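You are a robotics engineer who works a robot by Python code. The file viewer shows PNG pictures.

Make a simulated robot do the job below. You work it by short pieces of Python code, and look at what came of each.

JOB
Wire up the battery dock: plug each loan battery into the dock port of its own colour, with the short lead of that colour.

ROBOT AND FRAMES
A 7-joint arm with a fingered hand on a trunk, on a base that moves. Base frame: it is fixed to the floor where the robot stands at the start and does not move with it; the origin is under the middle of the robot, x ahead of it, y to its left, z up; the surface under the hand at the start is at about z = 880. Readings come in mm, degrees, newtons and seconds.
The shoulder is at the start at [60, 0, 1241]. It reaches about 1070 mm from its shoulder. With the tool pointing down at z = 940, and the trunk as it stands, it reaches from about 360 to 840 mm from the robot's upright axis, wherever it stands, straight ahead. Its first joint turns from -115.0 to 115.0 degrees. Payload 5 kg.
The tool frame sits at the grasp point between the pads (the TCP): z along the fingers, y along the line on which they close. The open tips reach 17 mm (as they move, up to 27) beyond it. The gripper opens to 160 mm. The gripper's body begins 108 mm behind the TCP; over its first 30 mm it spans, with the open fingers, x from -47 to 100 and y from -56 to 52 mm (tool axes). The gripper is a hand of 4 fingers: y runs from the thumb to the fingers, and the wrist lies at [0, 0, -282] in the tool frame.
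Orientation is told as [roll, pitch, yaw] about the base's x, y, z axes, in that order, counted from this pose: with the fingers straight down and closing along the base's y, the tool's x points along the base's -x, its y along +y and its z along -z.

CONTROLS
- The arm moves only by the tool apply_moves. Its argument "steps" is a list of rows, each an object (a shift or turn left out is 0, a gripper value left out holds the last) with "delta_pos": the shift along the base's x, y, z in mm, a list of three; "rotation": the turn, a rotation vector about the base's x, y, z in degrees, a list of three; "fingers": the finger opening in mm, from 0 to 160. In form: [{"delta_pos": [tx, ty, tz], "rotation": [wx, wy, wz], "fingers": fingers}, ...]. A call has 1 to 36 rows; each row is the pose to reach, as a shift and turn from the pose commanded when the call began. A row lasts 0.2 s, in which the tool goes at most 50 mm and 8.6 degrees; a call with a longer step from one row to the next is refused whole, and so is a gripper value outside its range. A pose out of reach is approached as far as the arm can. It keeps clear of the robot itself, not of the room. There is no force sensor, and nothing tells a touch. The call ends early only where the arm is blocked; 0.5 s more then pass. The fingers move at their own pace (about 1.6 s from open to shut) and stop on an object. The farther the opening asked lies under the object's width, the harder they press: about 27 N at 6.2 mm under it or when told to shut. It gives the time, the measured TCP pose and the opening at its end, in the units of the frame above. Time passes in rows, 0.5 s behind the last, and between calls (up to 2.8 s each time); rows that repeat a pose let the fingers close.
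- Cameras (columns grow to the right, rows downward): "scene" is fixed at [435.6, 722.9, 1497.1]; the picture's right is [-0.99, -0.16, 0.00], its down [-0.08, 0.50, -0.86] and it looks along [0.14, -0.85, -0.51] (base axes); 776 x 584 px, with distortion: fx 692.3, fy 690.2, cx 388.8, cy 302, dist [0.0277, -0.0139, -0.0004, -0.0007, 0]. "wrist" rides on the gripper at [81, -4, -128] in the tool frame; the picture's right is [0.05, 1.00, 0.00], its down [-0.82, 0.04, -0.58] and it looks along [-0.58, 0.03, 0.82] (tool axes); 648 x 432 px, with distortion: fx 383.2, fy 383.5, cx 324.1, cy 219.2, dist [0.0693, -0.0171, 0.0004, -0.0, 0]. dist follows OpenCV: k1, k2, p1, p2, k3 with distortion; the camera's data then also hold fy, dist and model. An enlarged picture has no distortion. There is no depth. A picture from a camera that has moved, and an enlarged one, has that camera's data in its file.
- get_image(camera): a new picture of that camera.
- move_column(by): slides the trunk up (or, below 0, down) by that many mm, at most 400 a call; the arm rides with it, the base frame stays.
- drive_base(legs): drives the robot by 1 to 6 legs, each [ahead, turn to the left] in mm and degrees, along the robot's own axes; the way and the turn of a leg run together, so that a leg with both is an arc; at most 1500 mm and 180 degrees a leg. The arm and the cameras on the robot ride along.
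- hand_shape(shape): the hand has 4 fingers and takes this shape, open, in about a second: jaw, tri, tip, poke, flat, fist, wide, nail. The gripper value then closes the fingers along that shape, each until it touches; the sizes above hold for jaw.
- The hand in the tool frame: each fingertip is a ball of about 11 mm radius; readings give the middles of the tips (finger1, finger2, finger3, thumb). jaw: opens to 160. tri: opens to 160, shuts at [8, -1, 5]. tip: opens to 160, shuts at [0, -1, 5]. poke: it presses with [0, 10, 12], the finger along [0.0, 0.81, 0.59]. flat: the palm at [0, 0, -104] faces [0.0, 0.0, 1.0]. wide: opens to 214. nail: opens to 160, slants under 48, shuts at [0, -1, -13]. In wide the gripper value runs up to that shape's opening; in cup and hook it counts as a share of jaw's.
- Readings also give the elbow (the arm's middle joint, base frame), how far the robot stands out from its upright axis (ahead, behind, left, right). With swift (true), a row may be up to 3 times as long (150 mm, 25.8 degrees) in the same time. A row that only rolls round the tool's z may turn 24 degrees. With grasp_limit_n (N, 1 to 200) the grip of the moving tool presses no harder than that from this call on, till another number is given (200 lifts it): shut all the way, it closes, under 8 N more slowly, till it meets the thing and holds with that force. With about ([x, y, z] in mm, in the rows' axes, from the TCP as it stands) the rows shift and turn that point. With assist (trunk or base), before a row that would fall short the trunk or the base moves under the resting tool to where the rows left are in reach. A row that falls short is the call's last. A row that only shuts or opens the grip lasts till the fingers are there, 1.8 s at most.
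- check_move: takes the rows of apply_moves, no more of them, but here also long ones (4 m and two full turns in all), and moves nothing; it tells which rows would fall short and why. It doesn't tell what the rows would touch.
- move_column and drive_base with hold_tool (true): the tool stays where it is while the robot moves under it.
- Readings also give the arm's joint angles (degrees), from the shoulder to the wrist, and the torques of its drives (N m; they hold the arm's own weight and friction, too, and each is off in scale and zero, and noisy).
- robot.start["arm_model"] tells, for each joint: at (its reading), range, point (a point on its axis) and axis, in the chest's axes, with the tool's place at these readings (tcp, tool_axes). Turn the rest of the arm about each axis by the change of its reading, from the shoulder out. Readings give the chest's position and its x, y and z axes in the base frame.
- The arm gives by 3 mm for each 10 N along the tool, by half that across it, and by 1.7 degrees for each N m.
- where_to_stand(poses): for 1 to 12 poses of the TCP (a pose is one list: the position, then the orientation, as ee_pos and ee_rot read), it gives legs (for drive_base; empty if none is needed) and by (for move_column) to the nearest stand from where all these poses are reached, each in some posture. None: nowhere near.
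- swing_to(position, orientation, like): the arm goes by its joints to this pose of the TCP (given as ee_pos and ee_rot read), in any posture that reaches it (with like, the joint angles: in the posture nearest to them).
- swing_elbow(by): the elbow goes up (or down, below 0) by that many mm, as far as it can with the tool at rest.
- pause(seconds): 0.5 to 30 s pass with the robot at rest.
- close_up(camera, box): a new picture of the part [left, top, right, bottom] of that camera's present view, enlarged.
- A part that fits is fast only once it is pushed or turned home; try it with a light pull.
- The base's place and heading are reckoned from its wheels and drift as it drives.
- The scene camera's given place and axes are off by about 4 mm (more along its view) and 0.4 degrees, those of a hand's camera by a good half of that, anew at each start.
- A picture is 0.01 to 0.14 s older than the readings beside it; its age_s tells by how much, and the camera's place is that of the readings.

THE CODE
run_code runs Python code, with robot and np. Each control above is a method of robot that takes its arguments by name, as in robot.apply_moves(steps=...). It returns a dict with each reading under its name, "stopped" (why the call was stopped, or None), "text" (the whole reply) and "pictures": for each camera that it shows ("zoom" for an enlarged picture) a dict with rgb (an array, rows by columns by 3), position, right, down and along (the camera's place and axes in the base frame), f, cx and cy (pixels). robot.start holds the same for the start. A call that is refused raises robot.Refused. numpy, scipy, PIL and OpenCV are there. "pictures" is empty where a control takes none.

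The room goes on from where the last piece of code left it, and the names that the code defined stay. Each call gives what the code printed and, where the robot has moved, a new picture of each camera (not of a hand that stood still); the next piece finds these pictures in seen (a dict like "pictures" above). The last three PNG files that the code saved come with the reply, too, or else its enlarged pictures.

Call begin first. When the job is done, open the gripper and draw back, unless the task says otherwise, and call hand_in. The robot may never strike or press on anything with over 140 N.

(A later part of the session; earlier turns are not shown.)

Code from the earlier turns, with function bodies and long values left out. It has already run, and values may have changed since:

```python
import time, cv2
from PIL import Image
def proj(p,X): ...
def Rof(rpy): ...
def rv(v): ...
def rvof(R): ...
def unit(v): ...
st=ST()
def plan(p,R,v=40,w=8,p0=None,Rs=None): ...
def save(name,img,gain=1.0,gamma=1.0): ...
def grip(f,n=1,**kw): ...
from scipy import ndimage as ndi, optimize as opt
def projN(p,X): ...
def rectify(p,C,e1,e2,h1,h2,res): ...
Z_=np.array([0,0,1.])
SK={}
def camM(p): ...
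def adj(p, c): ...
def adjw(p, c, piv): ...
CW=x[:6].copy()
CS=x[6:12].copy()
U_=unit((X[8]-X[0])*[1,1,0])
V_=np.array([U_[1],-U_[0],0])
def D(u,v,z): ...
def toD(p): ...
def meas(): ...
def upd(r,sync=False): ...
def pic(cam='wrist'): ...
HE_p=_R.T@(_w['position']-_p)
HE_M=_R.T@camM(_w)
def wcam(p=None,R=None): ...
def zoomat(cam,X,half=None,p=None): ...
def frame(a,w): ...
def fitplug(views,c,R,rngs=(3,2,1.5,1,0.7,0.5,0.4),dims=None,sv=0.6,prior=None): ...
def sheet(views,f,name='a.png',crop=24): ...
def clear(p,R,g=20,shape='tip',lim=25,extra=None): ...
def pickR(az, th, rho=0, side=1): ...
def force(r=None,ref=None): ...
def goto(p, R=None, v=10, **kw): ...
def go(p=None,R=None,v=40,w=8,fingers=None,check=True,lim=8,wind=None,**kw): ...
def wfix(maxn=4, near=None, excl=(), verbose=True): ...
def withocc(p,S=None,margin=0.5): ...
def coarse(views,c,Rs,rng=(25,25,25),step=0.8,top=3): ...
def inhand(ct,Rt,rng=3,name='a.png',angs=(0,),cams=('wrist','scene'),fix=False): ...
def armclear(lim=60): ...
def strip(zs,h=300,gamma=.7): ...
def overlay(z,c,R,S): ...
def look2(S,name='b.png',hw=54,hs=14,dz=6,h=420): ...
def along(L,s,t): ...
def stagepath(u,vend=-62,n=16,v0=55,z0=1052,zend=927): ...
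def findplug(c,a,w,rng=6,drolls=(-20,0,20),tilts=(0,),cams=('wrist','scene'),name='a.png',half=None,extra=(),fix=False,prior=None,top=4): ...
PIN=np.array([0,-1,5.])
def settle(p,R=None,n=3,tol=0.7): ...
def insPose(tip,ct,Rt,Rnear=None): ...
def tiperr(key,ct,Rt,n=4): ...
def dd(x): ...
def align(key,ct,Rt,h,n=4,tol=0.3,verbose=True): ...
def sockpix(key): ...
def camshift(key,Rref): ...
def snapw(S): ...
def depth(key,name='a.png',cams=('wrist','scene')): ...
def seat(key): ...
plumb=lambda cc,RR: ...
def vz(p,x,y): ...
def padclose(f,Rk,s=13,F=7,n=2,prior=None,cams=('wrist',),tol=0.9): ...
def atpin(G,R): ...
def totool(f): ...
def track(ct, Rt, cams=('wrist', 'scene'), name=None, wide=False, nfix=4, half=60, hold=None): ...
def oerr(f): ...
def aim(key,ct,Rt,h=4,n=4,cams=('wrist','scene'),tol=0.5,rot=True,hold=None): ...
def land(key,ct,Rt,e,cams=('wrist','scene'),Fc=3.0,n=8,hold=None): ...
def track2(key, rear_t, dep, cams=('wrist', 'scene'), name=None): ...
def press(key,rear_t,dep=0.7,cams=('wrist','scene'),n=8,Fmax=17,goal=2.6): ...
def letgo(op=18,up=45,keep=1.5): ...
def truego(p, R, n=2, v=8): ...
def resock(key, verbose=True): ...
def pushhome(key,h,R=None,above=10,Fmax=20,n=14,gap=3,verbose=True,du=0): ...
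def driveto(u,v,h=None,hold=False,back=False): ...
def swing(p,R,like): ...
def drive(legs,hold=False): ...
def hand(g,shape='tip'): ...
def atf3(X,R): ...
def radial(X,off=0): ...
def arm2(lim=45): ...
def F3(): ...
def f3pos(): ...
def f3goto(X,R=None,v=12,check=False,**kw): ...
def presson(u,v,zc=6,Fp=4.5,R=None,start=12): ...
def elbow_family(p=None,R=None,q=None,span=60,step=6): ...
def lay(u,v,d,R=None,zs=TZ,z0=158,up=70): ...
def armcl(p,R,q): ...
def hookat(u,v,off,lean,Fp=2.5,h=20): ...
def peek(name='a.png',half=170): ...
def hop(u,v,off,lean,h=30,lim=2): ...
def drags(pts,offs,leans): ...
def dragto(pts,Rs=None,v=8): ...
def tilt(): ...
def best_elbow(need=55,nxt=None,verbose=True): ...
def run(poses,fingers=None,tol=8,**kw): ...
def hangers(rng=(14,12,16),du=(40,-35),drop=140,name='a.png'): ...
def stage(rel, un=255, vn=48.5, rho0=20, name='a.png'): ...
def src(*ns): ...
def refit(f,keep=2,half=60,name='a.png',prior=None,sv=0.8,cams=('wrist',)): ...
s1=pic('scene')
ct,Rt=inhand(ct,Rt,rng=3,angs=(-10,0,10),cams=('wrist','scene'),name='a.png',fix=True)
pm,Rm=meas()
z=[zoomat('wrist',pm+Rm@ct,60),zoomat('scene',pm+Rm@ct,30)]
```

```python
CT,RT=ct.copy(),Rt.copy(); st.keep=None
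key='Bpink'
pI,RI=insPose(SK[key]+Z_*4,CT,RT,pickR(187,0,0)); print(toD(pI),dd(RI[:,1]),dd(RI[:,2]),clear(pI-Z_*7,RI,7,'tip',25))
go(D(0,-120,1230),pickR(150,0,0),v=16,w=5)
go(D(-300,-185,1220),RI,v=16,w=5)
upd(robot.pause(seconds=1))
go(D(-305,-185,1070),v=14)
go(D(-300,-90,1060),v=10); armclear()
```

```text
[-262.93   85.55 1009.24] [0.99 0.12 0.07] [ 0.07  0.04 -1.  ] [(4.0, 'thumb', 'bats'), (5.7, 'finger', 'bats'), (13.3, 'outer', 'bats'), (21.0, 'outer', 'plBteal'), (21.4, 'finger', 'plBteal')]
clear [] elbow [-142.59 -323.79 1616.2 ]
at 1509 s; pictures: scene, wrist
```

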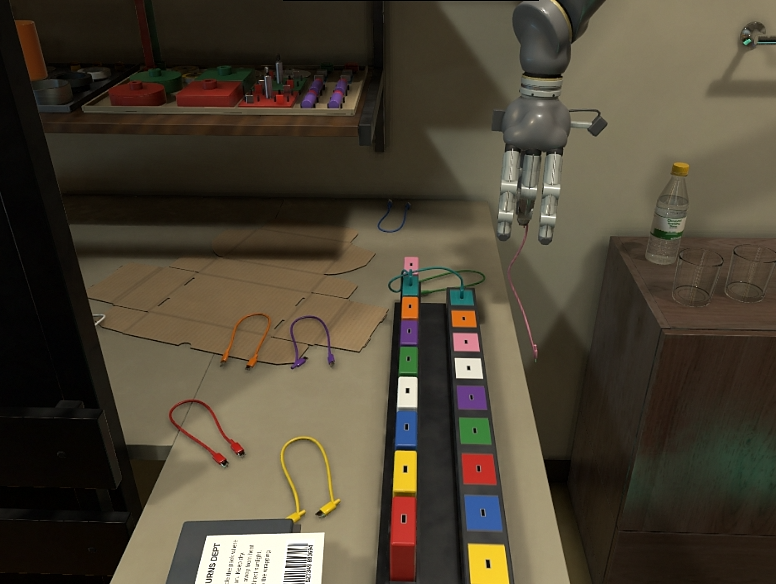

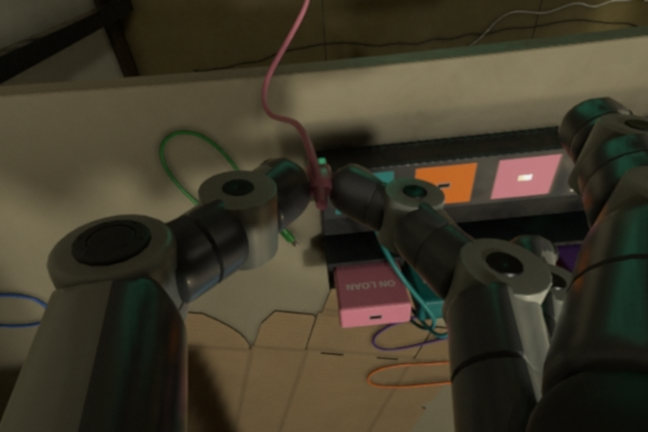

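```python
go(D(-290,20,1055),v=10)
goto(pI+Z_*22,RI,v=8)
goto(pI+Z_*6,RI,v=5,check=False)
f,ct,Rt=track(CT,RT,cams=('wrist',),name='a.png',hold=0.4); print(dd(f['tip']-SK[key]),dd(oerr(f)),f['score'],st.nfix,st.fix,ct)
zs=look2(SK[key],dz=10,hs=24)
```

```text
wfix: no socket
Traceback (most recent call last):
  File "code239", line 5, in <module>
    f,ct,Rt=track(CT,RT,cams=('wrist',),name='a.png',hold=0.4); print(dd(f['tip']-SK[key]),dd(oerr(f)),f['score'],st.nfix,st.fix,ct)
            ~~~~~^^^^^^^^^^^^^^^^^^^^^^^^^^^^^^^^^^^^^^^^^^^^^
  File "code163", line 6, in track
    V[0]=adjw(V[0],x,pm); V[0]['sv']=0.15 if n>2 else 0.35 if n>1 else 0.6
         ~~~~^^^^^^^^^^^
  File "code19", line 9, in adjw
    Rr=rv(c[3:6]); q=dict(p); q['position']=piv+Rr@(np.array(p['position'])-piv)+c[:3]
  File "code4", line 5, in rv
    def rv(v): return Rot.from_rotvec(np.radians(np.array(v,float))).as_matrix()
                      ~~~~~~~~~~~~~~~^^^^^^^^^^^^^^^^^^^^^^^^^^^^^^^
ValueError: Expected `rot_vec` to have shape (3,) or (N, 3), got (0,)
at 1519 s; pictures: scene, wrist, 2525_zoom.png, 2526_zoom.png, 2527_zoom.png
```

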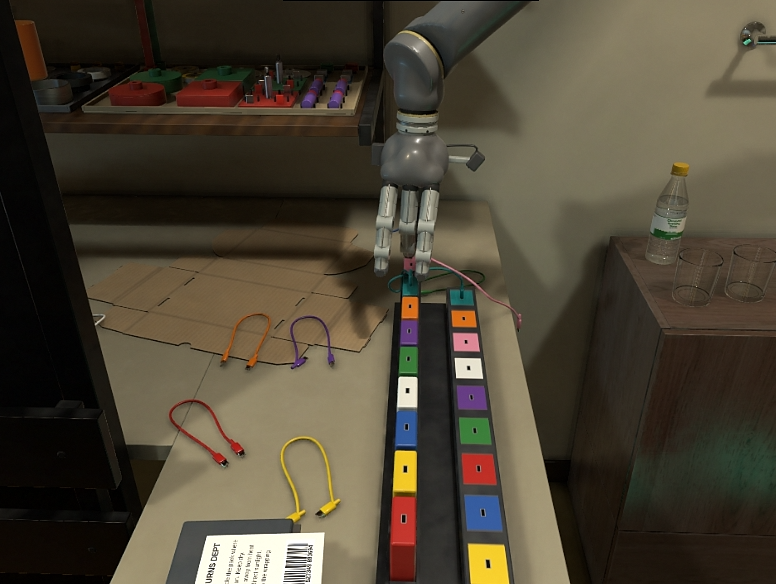

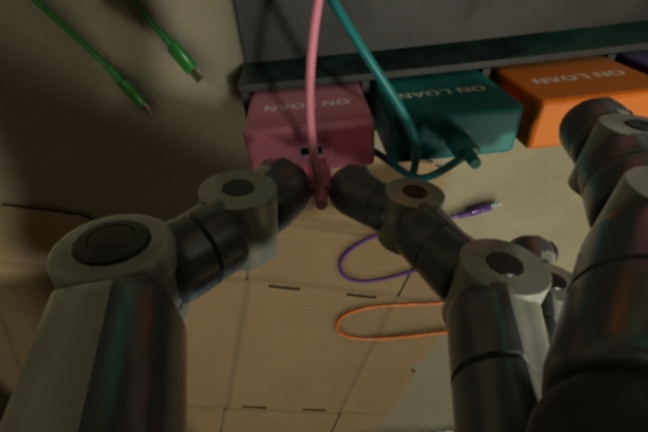

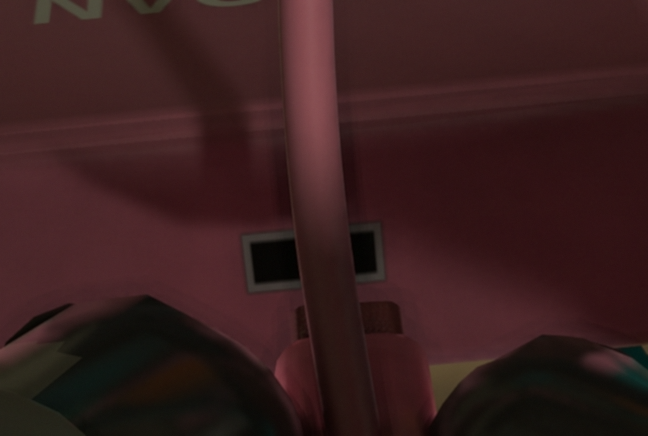

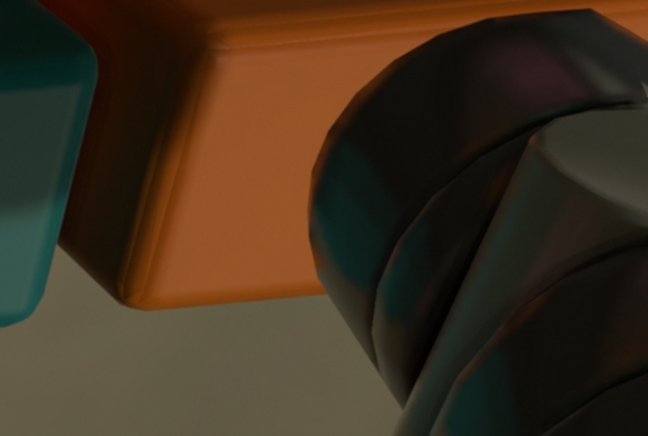

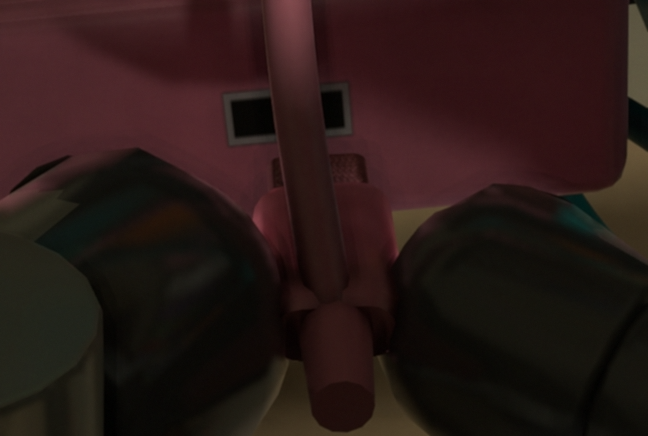

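```python
def sockw(z,C,ct,Rt,search=5,res=0.1):
    # socket as seen from the wrist, tolerant of the cord and of the held plug
    im,uv=rectify(z,C,U_,V_,search+8,search+5,res)
    g=ndi.gaussian_filter(np.log(im.astype(float)[...,1:].mean(2)+6),1.3)
    gx=np.gradient(g,axis=1)/res; gy=np.gradient(g,axis=0)/res
    ok=np.ones(g.shape,np.float32)
    if ct is not None:
        pm,Rm=meas(); c=pm+Rm@ct; R=Rm@Rt; M=np.zeros(z['rgb'].shape[:2],np.uint8)
        for w_,t_,z0,z1 in ((4.1,1.3,0,7.2),(5.45,3,-16.5,0)):
            P=projN(z,[c+R@[a*w_,b*t_,zz] for a in(1,-1) for b in(1,-1) for zz in(z0,z1)]); cv2.fillConvexPoly(M,cv2.convexHull(P.round().astype(np.int32)),1)
        ok=1-cv2.remap(M,uv[...,0],uv[...,1],cv2.INTER_NEAREST).astype(np.float32)
    def K(kind,sg):
        k=np.zeros((61,121),np.float32)
        if kind=='x': k[30-15:30+16,60+sg*48]=1/31
        else: k[30+sg*19,60-44:60+45]=1/89
        return k
    cl=lambda x: (np.tanh(x/2.0)*ok).astype(np.float32)
    s=sum(cv2.filter2D(cl(sg*gx),-1,K('x',sg))+cv2.filter2D(cl(sg*gy),-1,K('y',sg))*1.3 for sg in(1,-1))
    s[:50]=0; s[-50:]=0; s[:,:80]=0; s[:,-80:]=0
    s=ndi.gaussian_filter(s,0.8); j,i=np.unravel_index(np.argmax(s),s.shape)
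    return C+U_*(i*res-search-8)+V_*(j*res-search-5),float(s[j,i])
def werr(key,ct,Rt,name=None,search=5,X0=None):
    pm,Rm=meas(); c=pm+Rm@ct; R=Rm@Rt; tip=c+7.2*R[:,2]
    z=zoomat('wrist',(SK[key]+c)/2+Z_*1,54); X,s=sockw(z,SK[key] if X0 is None else X0,ct,Rt,search)
    o=overlay(z,c,R,X)['rgb']; st.ov=o; st.z=z; st.X=X
    if name: Image.fromarray(o).save(name)
    return tip-X,s,X
e,s,X=werr(key,CT,RT,'a.png'); print(dd(e),s,dd(X-SK[key]))
```

```text
[ 1.59  3.17 12.16] 2.8394734859466553 [-0.9 -2.3  0. ]
at 1519 s; pictures: a.png
```

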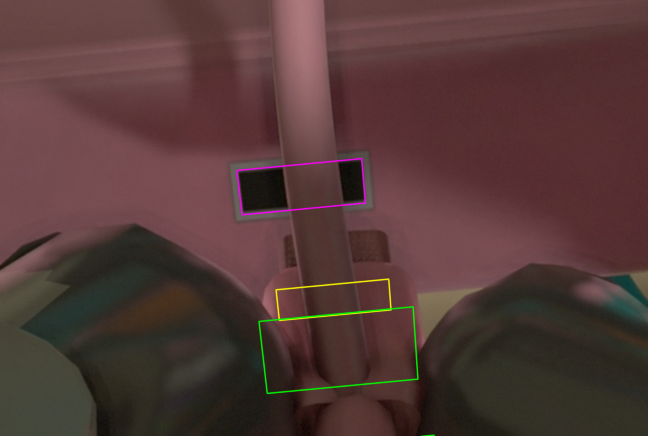

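```python
pm,Rm=meas(); c=pm+Rm@CT; R=Rm@RT; tip=c+7.2*R[:,2]
W=wcam(); print(proj(W,tip),proj(W,c-25*R[:,2]))
print(Rm.T@(np.array(st.z['position'])-pm),HE_p, CT,RT)
w=pic('wrist'); print(Rm.T@(np.array(w['position'])-pm),proj(w,tip))
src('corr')
im=cv2.resize(w['rgb'][140:220,280:360],(480,480),interpolation=cv2.INTER_CUBIC); save('a.png',im,gamma=.55)
```

```text
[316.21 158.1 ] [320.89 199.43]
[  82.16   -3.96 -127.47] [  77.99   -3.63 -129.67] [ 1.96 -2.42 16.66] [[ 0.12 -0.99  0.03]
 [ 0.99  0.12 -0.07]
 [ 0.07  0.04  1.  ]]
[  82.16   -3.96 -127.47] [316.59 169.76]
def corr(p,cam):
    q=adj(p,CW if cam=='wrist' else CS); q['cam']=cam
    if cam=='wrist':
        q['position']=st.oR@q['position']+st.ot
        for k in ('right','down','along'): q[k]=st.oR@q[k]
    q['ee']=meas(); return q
at 1519 s; pictures: a.png
```

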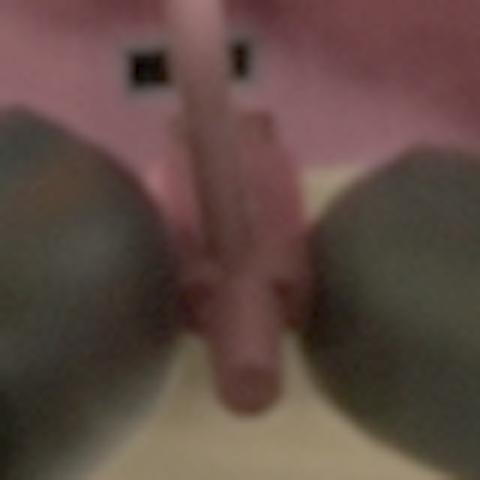

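```python
r=robot.get_image(camera='wrist'); print([k for k in r]); print(r['text'][:600])
print(st.last['ee_pos'],st.last['ee_rot'],st.last['chest position'],st.last['clock'])
r2=robot.pause(seconds=0.5); print(r2['ee_pos'],r2['ee_rot'],r2['chest position'],r2['clock'])
print(toD(st.p))
```

```text
['stopped', 'text', 'taken', 'pictures']
taken
[571.2, -261.7, 1017.4] [3.9, -1.9, 0.2] [-93.2, 9.6, 1339.6] 1518.9
[571.4, -261.8, 1017.1] [3.9, -1.9, 0.2] [-93.2, 9.6, 1339.6] 1519.4
[-260.85   88.91 1017.39]
at 1519 s; pictures: scene, wrist
```

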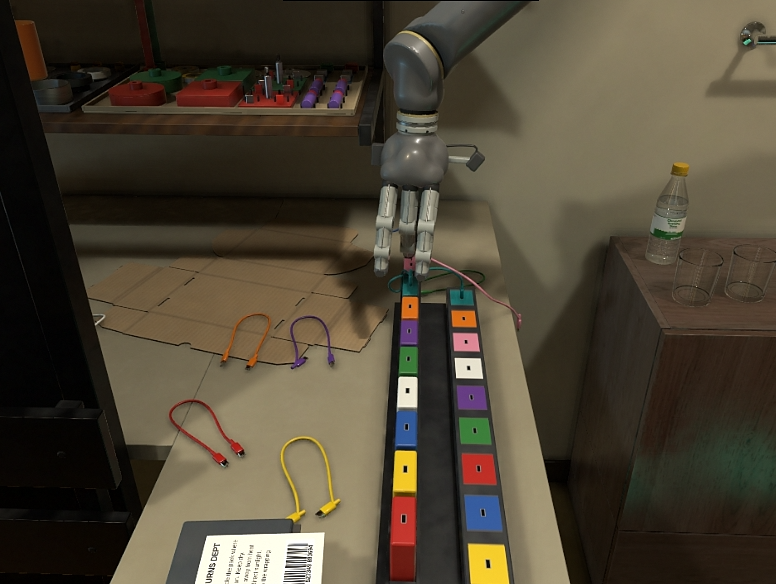

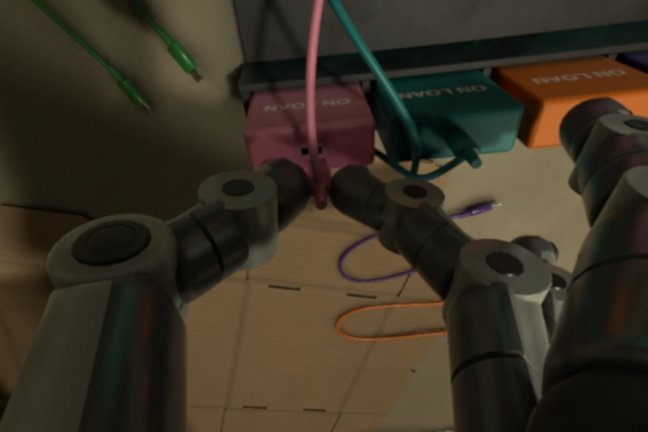

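```python
upd(r2); p=r['pictures']['wrist']; pm,Rm=meas()
pb=np.array(r2['ee_pos']); Rb=Rof(r2['ee_rot'])
print('raw in tool',Rb.T@(np.array(p['position'])-pb),Rb.T@np.array(p['along']))
q=adj(p,CW); print('adj in tool',Rb.T@(np.array(q['position'])-pb),Rb.T@np.array(q['along']),HE_M[:,2])
print(CW,CS,st.oR,st.ot); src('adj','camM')
```

```text
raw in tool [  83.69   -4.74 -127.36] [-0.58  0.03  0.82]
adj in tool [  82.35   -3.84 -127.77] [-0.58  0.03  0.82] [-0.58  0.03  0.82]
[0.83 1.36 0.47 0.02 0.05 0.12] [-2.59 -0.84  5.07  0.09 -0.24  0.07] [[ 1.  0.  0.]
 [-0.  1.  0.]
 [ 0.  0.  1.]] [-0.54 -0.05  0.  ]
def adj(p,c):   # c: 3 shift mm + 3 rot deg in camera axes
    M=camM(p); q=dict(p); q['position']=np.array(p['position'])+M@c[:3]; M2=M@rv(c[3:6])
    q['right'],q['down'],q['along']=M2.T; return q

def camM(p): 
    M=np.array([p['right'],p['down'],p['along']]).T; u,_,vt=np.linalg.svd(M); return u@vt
at 1519 s; pictures: none, as the robot has not moved
```

```python
def camtcp(z):
    M=camM(z); Rm=M@HE_M.T; return np.array(z['position'])-Rm@HE0,Rm
HE0=np.array([81,-4,-128.])+HE_M@CW[:3]; print(HE0)
for i in range(6):
    r=run([(st.p+Z_*(1.5 if i<3 else -1.5),st.R)])
    z=zoomat('wrist',SK[key],54); pm,Rm=meas(); pc,Rc=camtcp(z)
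    X,s=sockw(z,SK[key],None,None,6)
    z2=dict(z); z2['position']=pm+Rm@HE0; M=Rm@HE_M; z2['right'],z2['down'],z2['along']=M.T
    X2,s=sockw(z2,SK[key],None,None,6)
    print('cam-tcp',dd(pc-pm),'rot',dd(rvof(Rc@Rm.T)),'| sock via cam',dd(X-SK[key])[:2],'via tcp',dd(X2-SK[key])[:2],'cmd',dd(st.p-pm), list(r['pictures']))
```

```text
[  79.66   -3.1  -128.41]
cam-tcp [-0.36 -0.07  0.43] rot [0.2  0.05 0.05] | sock via cam [-0.7  0.3] via tcp [-0.4  0.3] cmd [1.61 2.74 1.39] []
cam-tcp [-0.58 -0.84 -0.45] rot [ 0.18 -0.   -0.02] | sock via cam [-1.3 -0.3] via tcp [-0.7  0.9] cmd [2.   2.08 1.69] []
cam-tcp [-0.63 -1.94  2.34] rot [0.12 0.05 0.04] | sock via cam [ 0.2 -0.5] via tcp [0.8 0.4] cmd [0.56 1.5  3.09] []
cam-tcp [-0.84  1.23 -2.46] rot [ 0.19 -0.03  0.03] | sock via cam [-0.6  0.1] via tcp [0.3 0.2] cmd [1.8  3.67 0.29] []
cam-tcp [-2.28 -0.51 -1.31] rot [0.15 0.05 0.01] | sock via cam [-0.7 -0.5] via tcp [1.5 0.8] cmd [0.61 2.71 0.19] []
cam-tcp [-0.45 -0.16  1.44] rot [ 0.19  0.11 -0.04] | sock via cam [-0.3 -0.4] via tcp [ 0.1 -0.9] cmd [2.22 3.52 2.39] []
at 1523 s; pictures: scene, wrist, 2541_zoom.png, 2543_zoom.png, 2545_zoom.png
```

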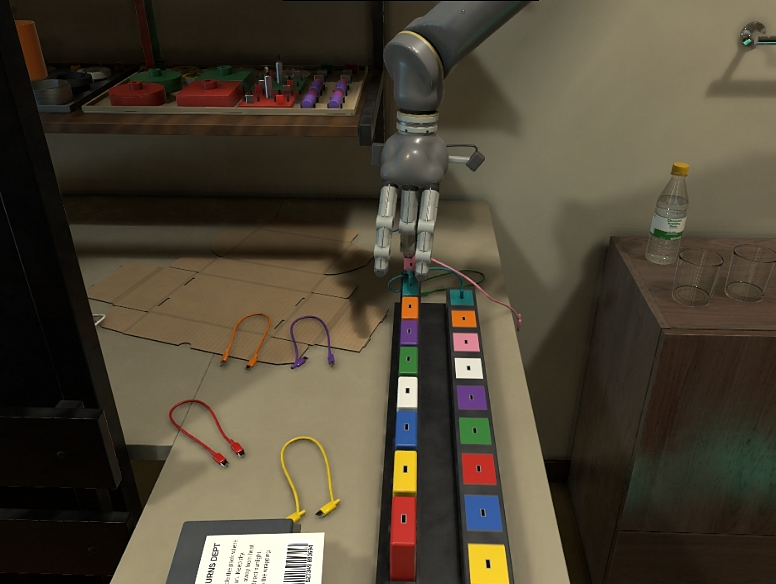

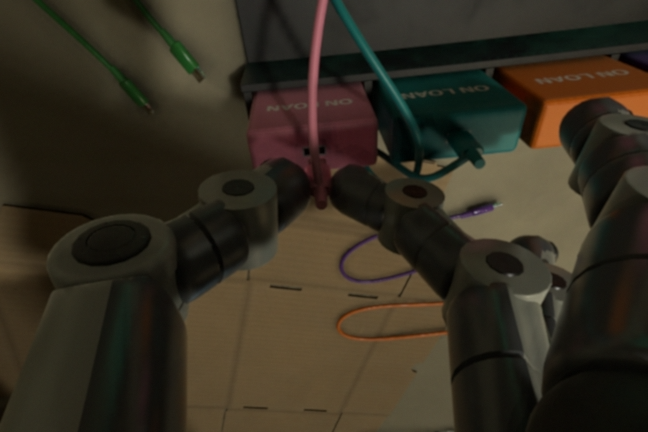

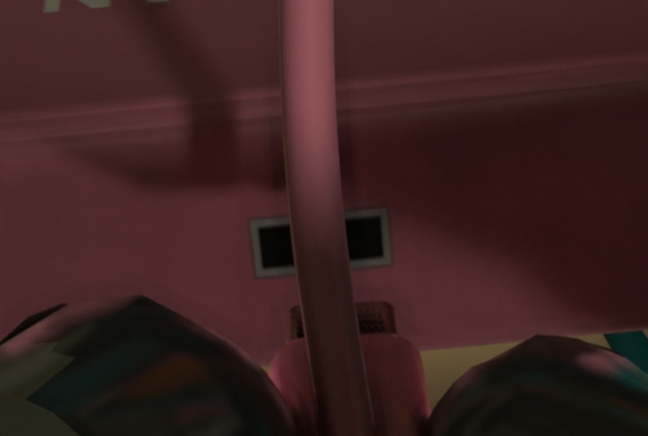

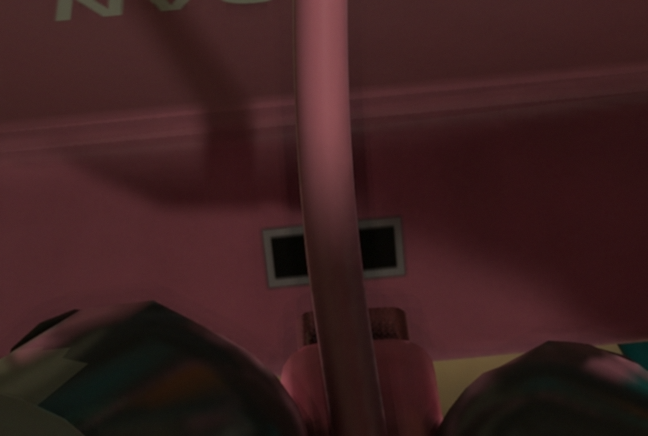

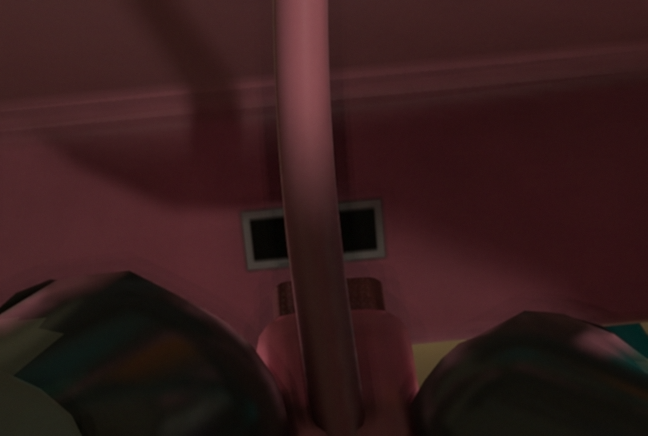

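```python
S_=[]
for i in range(14):
    r=run([(st.p+Z_*(1.2 if i%2==0 else -1.2),st.R)])
    q=adj(robot.get_image(camera='wrist')['pictures']['wrist'],CW); pb=np.array(r['ee_pos']); Rb=Rof(r['ee_rot'])
    S_.append(np.r_[Rb.T@(q['position']-pb),rvof(Rb.T@camM(q)@HE_M.T)])
S_=np.array(S_); print(S_.mean(0),S_.std(0))
HE_M=rv(S_[:,3:].mean(0))@HE_M
HE_p=0.5*S_[:,:3].mean(0)+0.5*(np.array([81,-4,-128.])+HE_M@CW[:3]); print(HE_p)
st._ml=None
def meas():
    if st._ml is not st.last:
        q=adj(robot.get_image(camera='wrist')['pictures']['wrist'],CW); pb=np.array(st.last['ee_pos']); Rb=Rof(st.last['ee_rot'])
        Rc=camM(q)@HE_M.T; pc=q['position']-Rc@HE_p
        if np.linalg.norm(pc-pb)>7: print('meas: camera and reading differ',pc-pb)
        st._mp=(pb+pc)/2; st._mR=rv(rvof(Rc@Rb.T)/2)@Rb; st._ml=st.last
    return st.oR@st._mp+st.ot, st.oR@st._mR
def corr(p,cam):
    if cam=='wrist':
        q=dict(p); pm,Rm=meas(); q['position']=pm+Rm@HE_p; q['right'],q['down'],q['along']=(Rm@HE_M).T
    else: q=adj(p,CS)
    q['cam']=cam; q['ee']=meas(); return q
_wfix0=wfix
def wfix(maxn=4,near=None,excl=(),verbose=True):
    x,n=_wfix0(maxn,near,excl,verbose)
    return (x,n) if n else (np.zeros(6),0)
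def refitw(ct,Rt,name='a.png',sd=0.5,sa=2.5,rng=2.5):
    # plug in the hand from the wrist camera alone; the depth along the view ray is held by a prior
    pm,Rm=meas(); c0=pm+Rm@ct; R0_=Rm@Rt; V=[withocc(zoomat('wrist',c0-4*R0_[:,2],54),margin=0)]; V[0]['sv']=0.01
    r=unit(c0-V[0]['position']); n0=c0-11.5*R0_[:,2]
    pr=lambda cc,RR: np.r_[(cc-11.5*RR[:,2]-n0)@r/sd*6,rvof(RR@R0_.T)/sa*3]
    s,c,R=coarse(V,c0,[R0_],(rng,)*3,step=0.5,top=1)[0]; c=c-r*((c-c0)@r)
    f=max([fitplug(V,cc,R0_,rngs=(1.5,1,.7,.5,.4),prior=pr) for cc in (c,c0)],key=lambda f:f['score'])
    ct=Rm.T@(f['c']-pm); Rt=Rm.T@f['R']; print('in hand',ct,'a',Rt[:,2],'w',Rt[:,0],'score %.2f'%f['score'])
    if name: sheet(V,f,name)
    return ct,Rt
ct,Rt=refitw(CT,RT)
e,s,X=werr(key,ct,Rt,'b.png'); print(dd(e),s,dd(X-SK[key]))
```

```text
[  79.74   -4.22 -128.68    0.01    0.19    0.02] [0.57 0.66 1.18 0.03 0.03 0.03]
[  79.7    -3.66 -128.54]
in hand [ 3.21 -2.36 17.31] a [ 0.04 -0.07  1.  ] w [0.12 0.99 0.06] score 0.33
[ 1.43 -1.59 10.44] 2.907792329788208 [-1.3  0.7  0. ]
at 1530 s; pictures: scene, wrist, a.png, b.png
```

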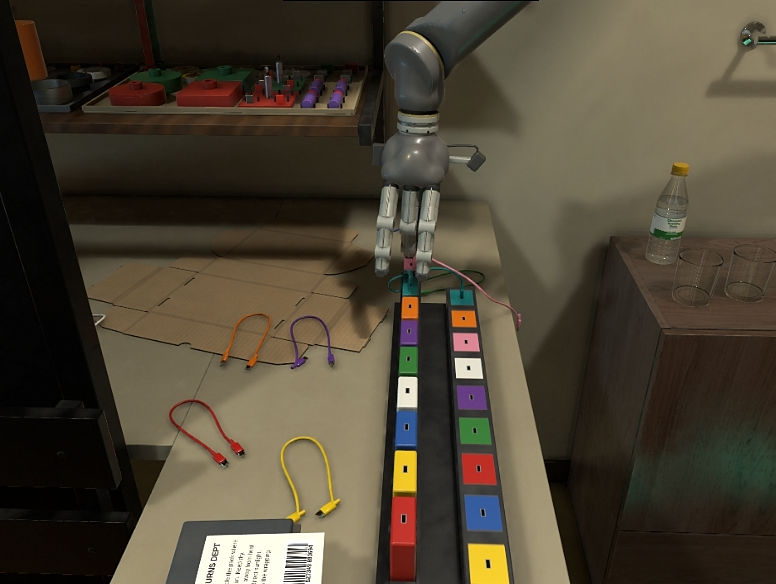

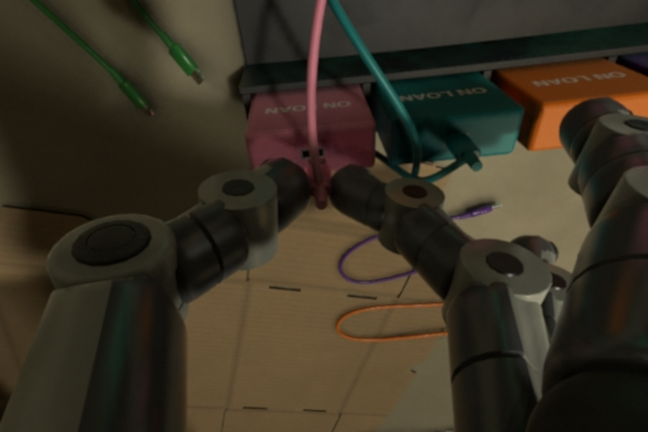

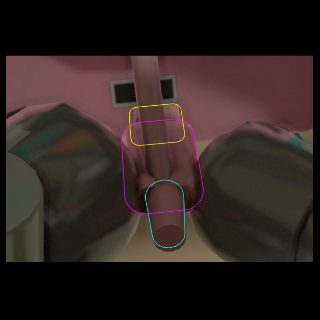

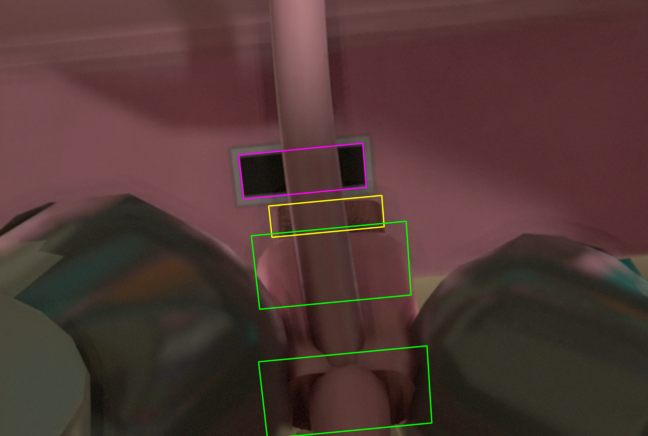

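```python
ct=ct+[-0.2,0.35,0]; Rt=frame([0.04,-0.06,1.],[0.07,1,0.06])
def waim(key,ct,Rt,h=3.5,n=6,tol=0.45,name='a.png'):
    pI,RI=insPose(SK[key]+Z_*h,ct,Rt); Q=RI@meas()[1].T
    if np.linalg.norm(rvof(Q))>1.2:
        t=st.p+st.R@(ct+7.2*Rt[:,2]); run(plan(t+Q@(st.p-t),Q@st.R,v=5,w=3),tol=12)
    for i in range(n+1):
        e,s,X=werr(key,ct,Rt); e=e-Z_*h; print('  aim',dd(e).round(2),'%.1f'%s)
        if (np.linalg.norm(e[:2])<tol and abs(e[2])<1.3) or i==n: break
        g=1.0 if np.linalg.norm(e)>3 else 0.7
        run(plan(st.p-e*g,st.R,v=5),tol=12)
    if name: Image.fromarray(st.ov).save(name)
    return e
e=waim(key,ct,Rt)
```

```text
aim [2.59 0.25 6.19] 2.9
  aim [ 0.11 -0.98  1.65] 2.3
  aim [ 0.06  0.62 -0.85] 2.2
  aim [-0.19  0.63 -0.89] 2.2
  aim [-0.26  0.03  1.02] 2.3
at 1534 s; pictures: scene, wrist, a.png
```

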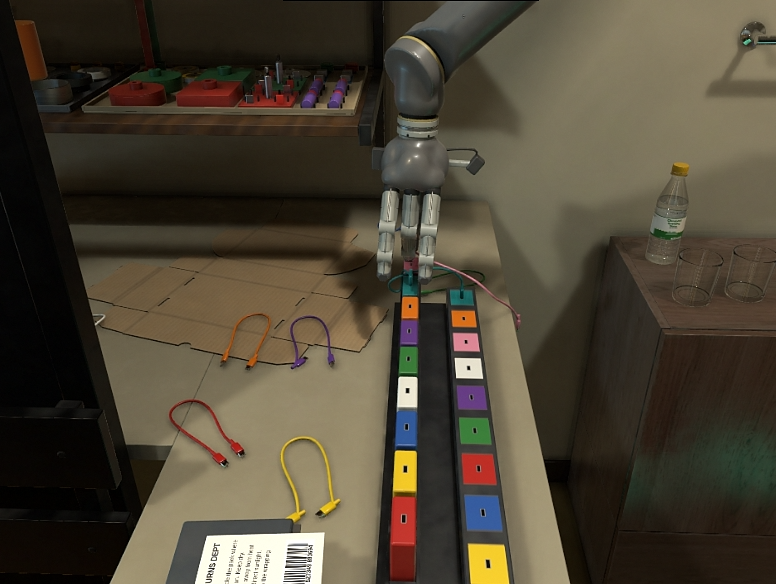

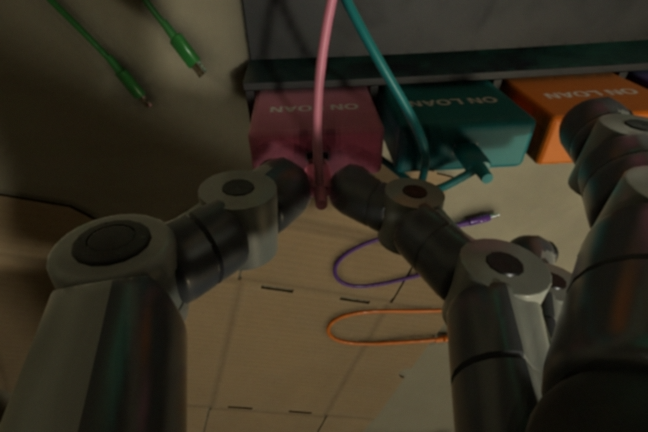

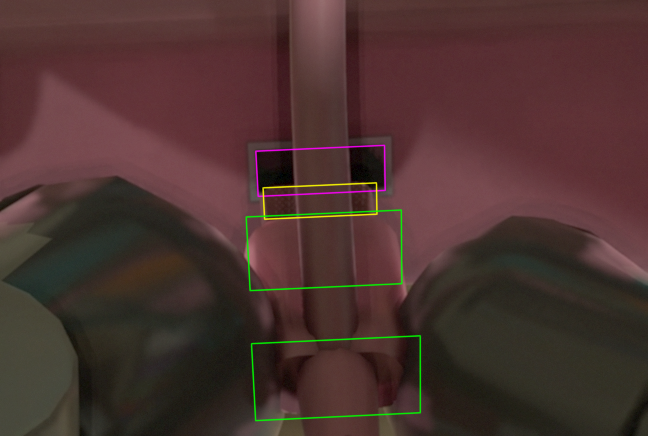

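```python
def wland(key,ct,Rt,e,Fc=3.0,n=8,name='a.png'):
    ref=st.ref=st.last; ims=[]
    for i in range(n):
        lat=np.r_[e[:2],0]; lat*=min(1,0.8/max(np.linalg.norm(lat),1e-6))*0.6
        run([(st.p-1.2*Z_-lat,st.R)],tol=12); F=force(ref=ref); e,s,X=werr(key,ct,Rt,search=2.5,X0=st.X)
        print('  land',dd(e).round(2),'F',dd(F).round(1),'%.1f'%s)
        if F[2]>Fc and e[2]<1.5: break
    if name: save(name,np.hstack([st.ov[60:340,170:480],(255*(st.z['rgb'][60:340,170:480]/255.)**.5)]))
    return e
e=wland(key,ct,Rt,e)
```

```text
land [ 0.46 -1.04  3.75] F [ 0.5 -0.8  1.5] 1.9
  land [0.37 0.04 1.43] F [ 0.4 -1.   1.5] 2.0
  land [0.21 0.43 0.64] F [-0.   0.3  0.6] 2.0
  land [ 0.18  1.35 -1.76] F [-0.2  0.6  2. ] 2.0
  land [-0.54 -0.1  -0.72] F [0.6 1.  3.2] 1.1
at 1537 s; pictures: scene, wrist, a.png
```

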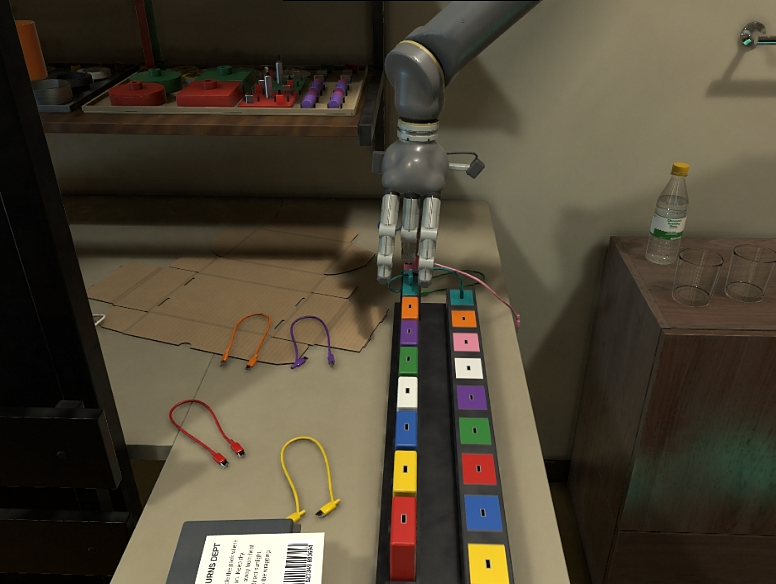

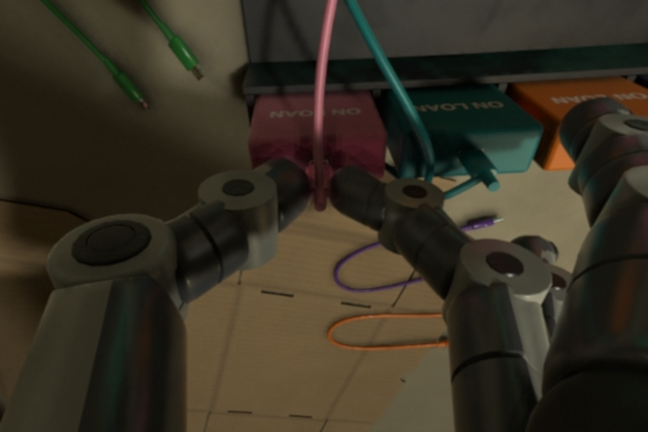

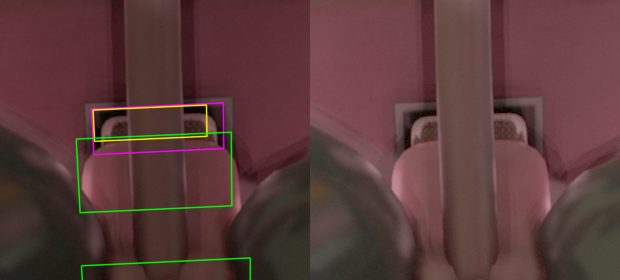

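```python
def wpress(key,ct,Rt,Fmax=14,n=9,G=20,name='a.png'):
    grip(0,1,grasp_limit_n=G); ims=[]
    for i in range(n):
        run([(st.p-1.3*Z_,st.R)],tol=14); F=force(ref=st.ref); e,s,X=werr(key,ct,Rt,search=2.0,X0=st.X if i==0 else X0); X0=st.X if i==0 else X0
        print('  press',dd(e).round(2),'F',dd(F).round(1),'%.1f'%s,st.last['finger_gap'])
        ims.append((255*(st.z['rgb'][80:400,200:450]/255.)**.5))
        if F[2]>Fmax: break
    if name: save(name,np.hstack(ims[-5:]))
wpress(key,ct,Rt)
```

```text
press [-0.48  0.64 -1.77] F [0.5 1.2 2.6] 0.8 7.4
  press [-0.49  1.53 -2.  ] F [0.4 0.4 4.5] 0.9 7.4
  press [-0.54  2.35 -3.14] F [0.3 1.  6.6] 0.9 7.4
  press [-0.49  2.68 -4.57] F [0.2 1.9 6.8] 0.7 7.5
  press [-0.63  1.78 -3.91] F [-0.   2.7  7. ] 0.4 7.6
  press [ 0.83  4.55 -5.84] F [ 0.4  1.5 10.5] 0.4 7.6
  press [ 0.74  2.99 -5.96] F [ 0.1  2.8 10. ] 0.3 7.9
  press [-2.34 -0.91 -6.65] F [ 0.4  2.1 12. ] 0.3 8.0
  press [-0.98  1.78 -6.9 ] F [ 0.7  0.5 15.9] 0.4 7.7
at 1542 s; pictures: scene, wrist, a.png
```

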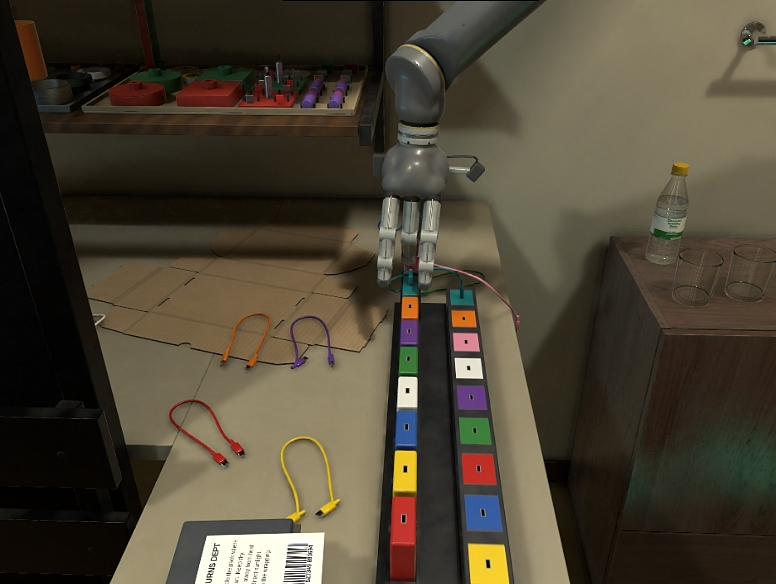

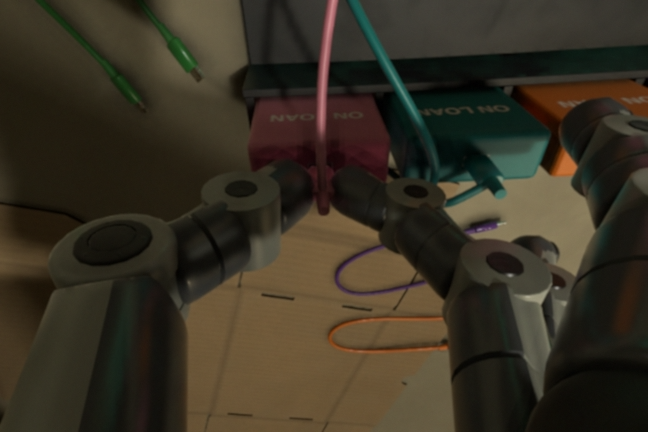

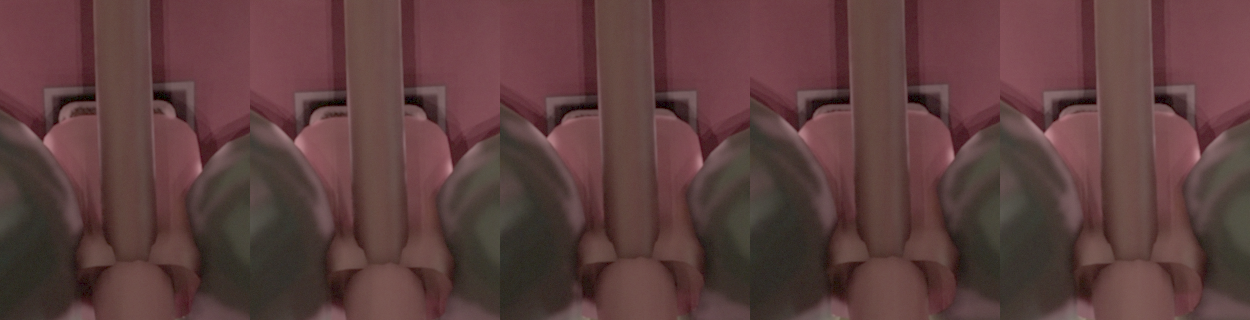

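```python
st.off=np.zeros(3)
e=meas()[0]-st.p; run([(st.p+e*[0,0,1]-Z_*0.5,st.R)],tol=20); grip(18,2); run(plan(st.p+Z_*22,st.R,v=8),tol=20)
zs=look2(SK[key],dz=10,hs=16,name='a.png')
```

```text
at 1546 s; pictures: scene, wrist, a.png
```

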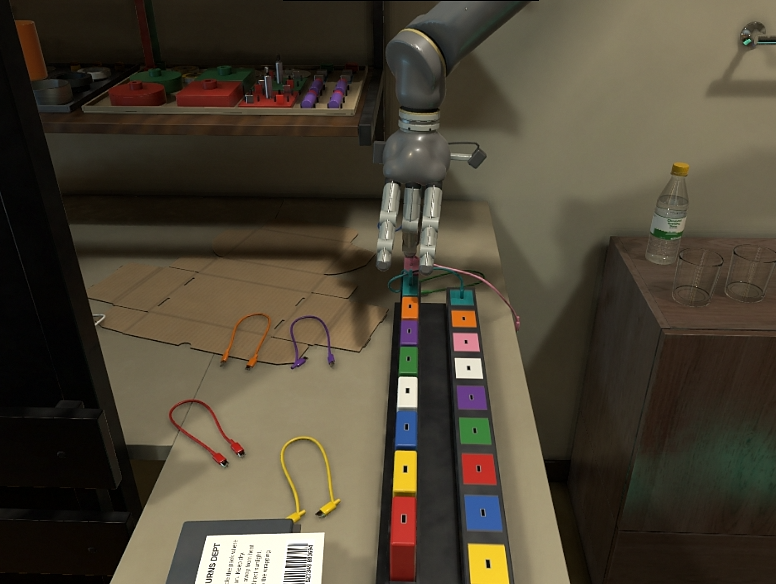

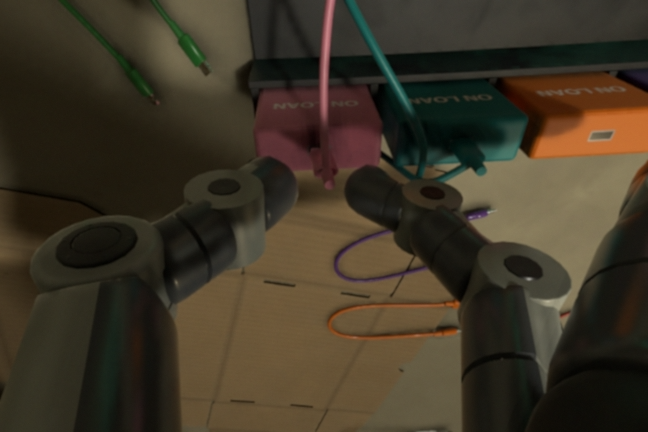

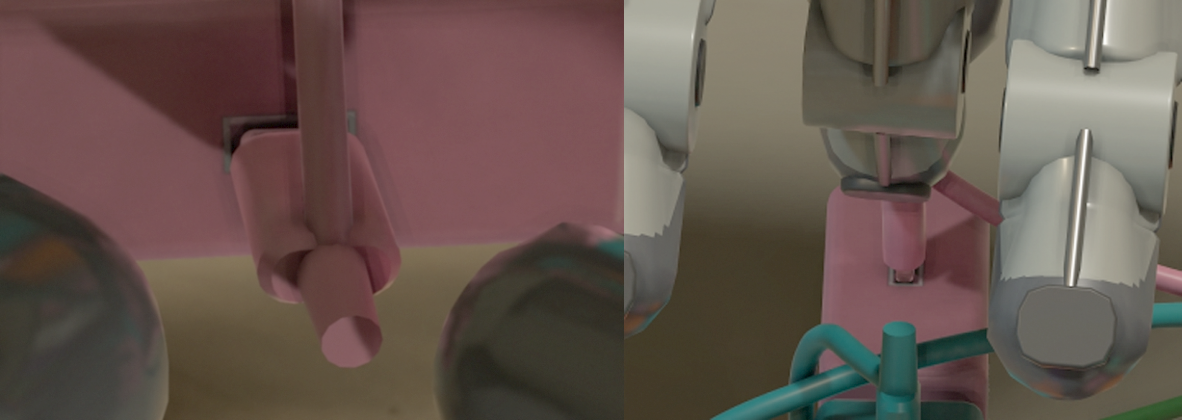

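```python
pushhome(key,3.5,pickR(187,0,0),du=0.8)
zs=look2(SK[key],dz=10,hs=16,name='a.png')
```

```text
[0.1 1.2 0.3] [('gap', 0.0), (34.3, 0, 0.0), (33.5, 3, 0.0), (32.8, 5, 0.0), (32.1, 8, 0.0), (31.9, 11, 0.0), (32.0, 16, 0.0), (32.0, 14, 0.0), (32.5, 17, 0.0), (32.3, 21, 0.0)]
at 1559 s; pictures: scene, wrist, a.png
```

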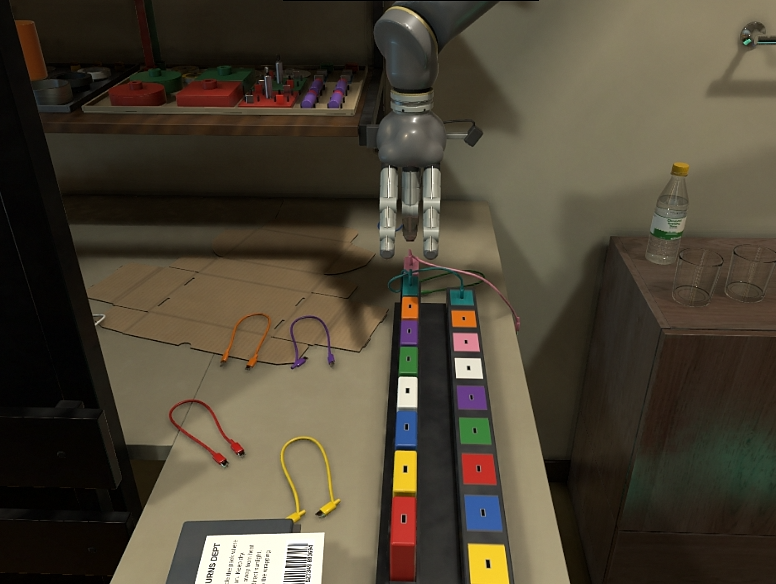

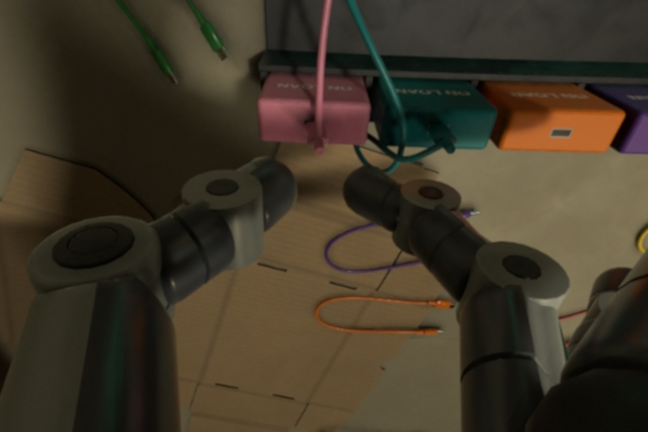

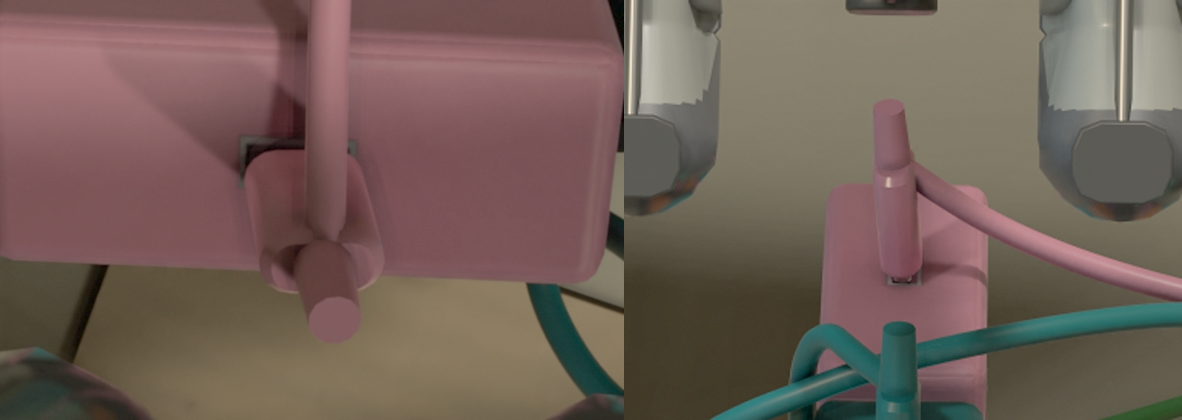

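```python
def plugin(key,name='a.png',cams=('wrist','scene'),h0=2.0):
    S=SK[key]; x,n=wfix(3,verbose=False); pm=meas()[0]
    V=[zoomat(cam,S+Z_*12,44 if cam=='wrist' else 20) for cam in cams]; V[0]=adjw(V[0],x,pm); V[0]['sv']=0.5; V=[withocc(p,margin=0) for p in V]
    pr=lambda cc,RR: np.r_[(cc+7.2*RR[:,2]-S)[:2]/0.5,np.degrees(RR[:,0]@V_)/1.5]
    res=[]
    for h in (0.4,2.2,4.0):
        for tu,tv in ((0,0),(6,0),(-6,0),(0,5),(0,-5),(6,5)):
            a=unit(-Z_-U_*np.tan(np.radians(tu))-V_*np.tan(np.radians(tv))); c=S-Z_*(7.2-h)-7.2*a
            f=fitplug(V,c,frame(a,U_),rngs=(1.0,.6),prior=pr); res.append(f)
    f=max(res,key=lambda f:f['score']); f=fitplug(V,f['c'],f['R'],rngs=(.6,.5,.4),prior=pr); a=f['R'][:,2]
    print(key,'showing %.1f'%(f['c'][2]-S[2]),'lean u,v',np.degrees(-dd(a)[:2]).round(1),'rear',dd(f['c']-16.5*a-S),'score %.2f'%f['score'])
    if name: sheet(V,f,name)
    return f
f=plugin(key)
```

```text
Bpink showing 2.3 lean u,v [7.4 4.7] rear [ 2.62  1.79 18.64] score 0.43
at 1559 s; pictures: a.png
```

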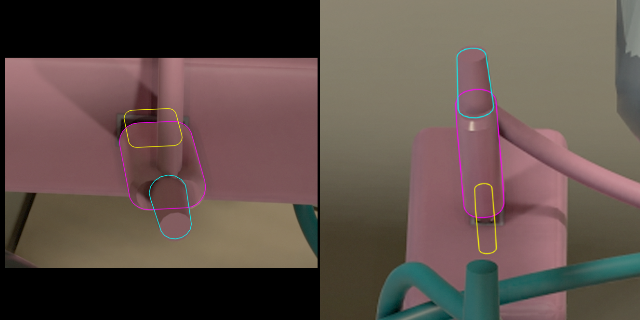

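```python
def push2(key,f,R,Fmax=22,n=14,over=1.25):
    S=SK[key]; rear=f['c']-16.5*f['R'][:,2]; lat=np.r_[(rear-S)[:2],0]-np.r_[(f['c']+7.2*f['R'][:,2]-S)[:2],0]*0.5
    p=rear+Z_*12.5-R@PIN
    if st.last['finger_gap']<14: grip(18,1)
    goto(p+Z_*10,R,v=10,check=False); e=truego(p,R)
    grip(3,2,grasp_limit_n=25); ref=st.last; off=meas()[0]-st.p; log=[]; sh=0
    for i in range(n):
        d=-1.5*Z_
        if log and log[-1][1]>=3 and sh<2: d=-0.8*Z_-lat*over/2; sh+=1
        run([(st.p+d,st.R)],tol=16); F=dd(force(ref=ref)); log.append((round(float(meas()[0][2]-S[2]),1),round(float(F[2])),round(float(F[0])),round(float(F[1]))))
        if F[2]>Fmax: break
    print(dd(e).round(1),log)
    run([(st.p+Z_*(meas()[0]-off-st.p)[2]-Z_*0.5,st.R)],tol=20); grip(18,1); run(plan(st.p+Z_*40,st.R,v=15),tol=20)
push2(key,f,pickR(187,0,0))
f=plugin(key)
```

```text
[ 0.3  0.6 -0.5] [(35.2, 1, 0, 0), (35.1, 4, 1, -1), (35.6, 5, 2, -1), (36.0, 7, 2, -1), (34.4, 10, 3, -1), (32.7, 8, 2, 0), (32.3, 14, 3, -1), (32.8, 16, 3, -2), (32.7, 18, 2, -2), (32.7, 19, 3, -1), (31.9, 21, 3, -2), (31.4, 20, 3, 1), (31.2, 24, 3, -1)]
Bpink showing -0.0 lean u,v [0.8 0.1] rear [-0.14 -0.06 16.49] score 0.48
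at 1572 s; pictures: scene, wrist, a.png
```

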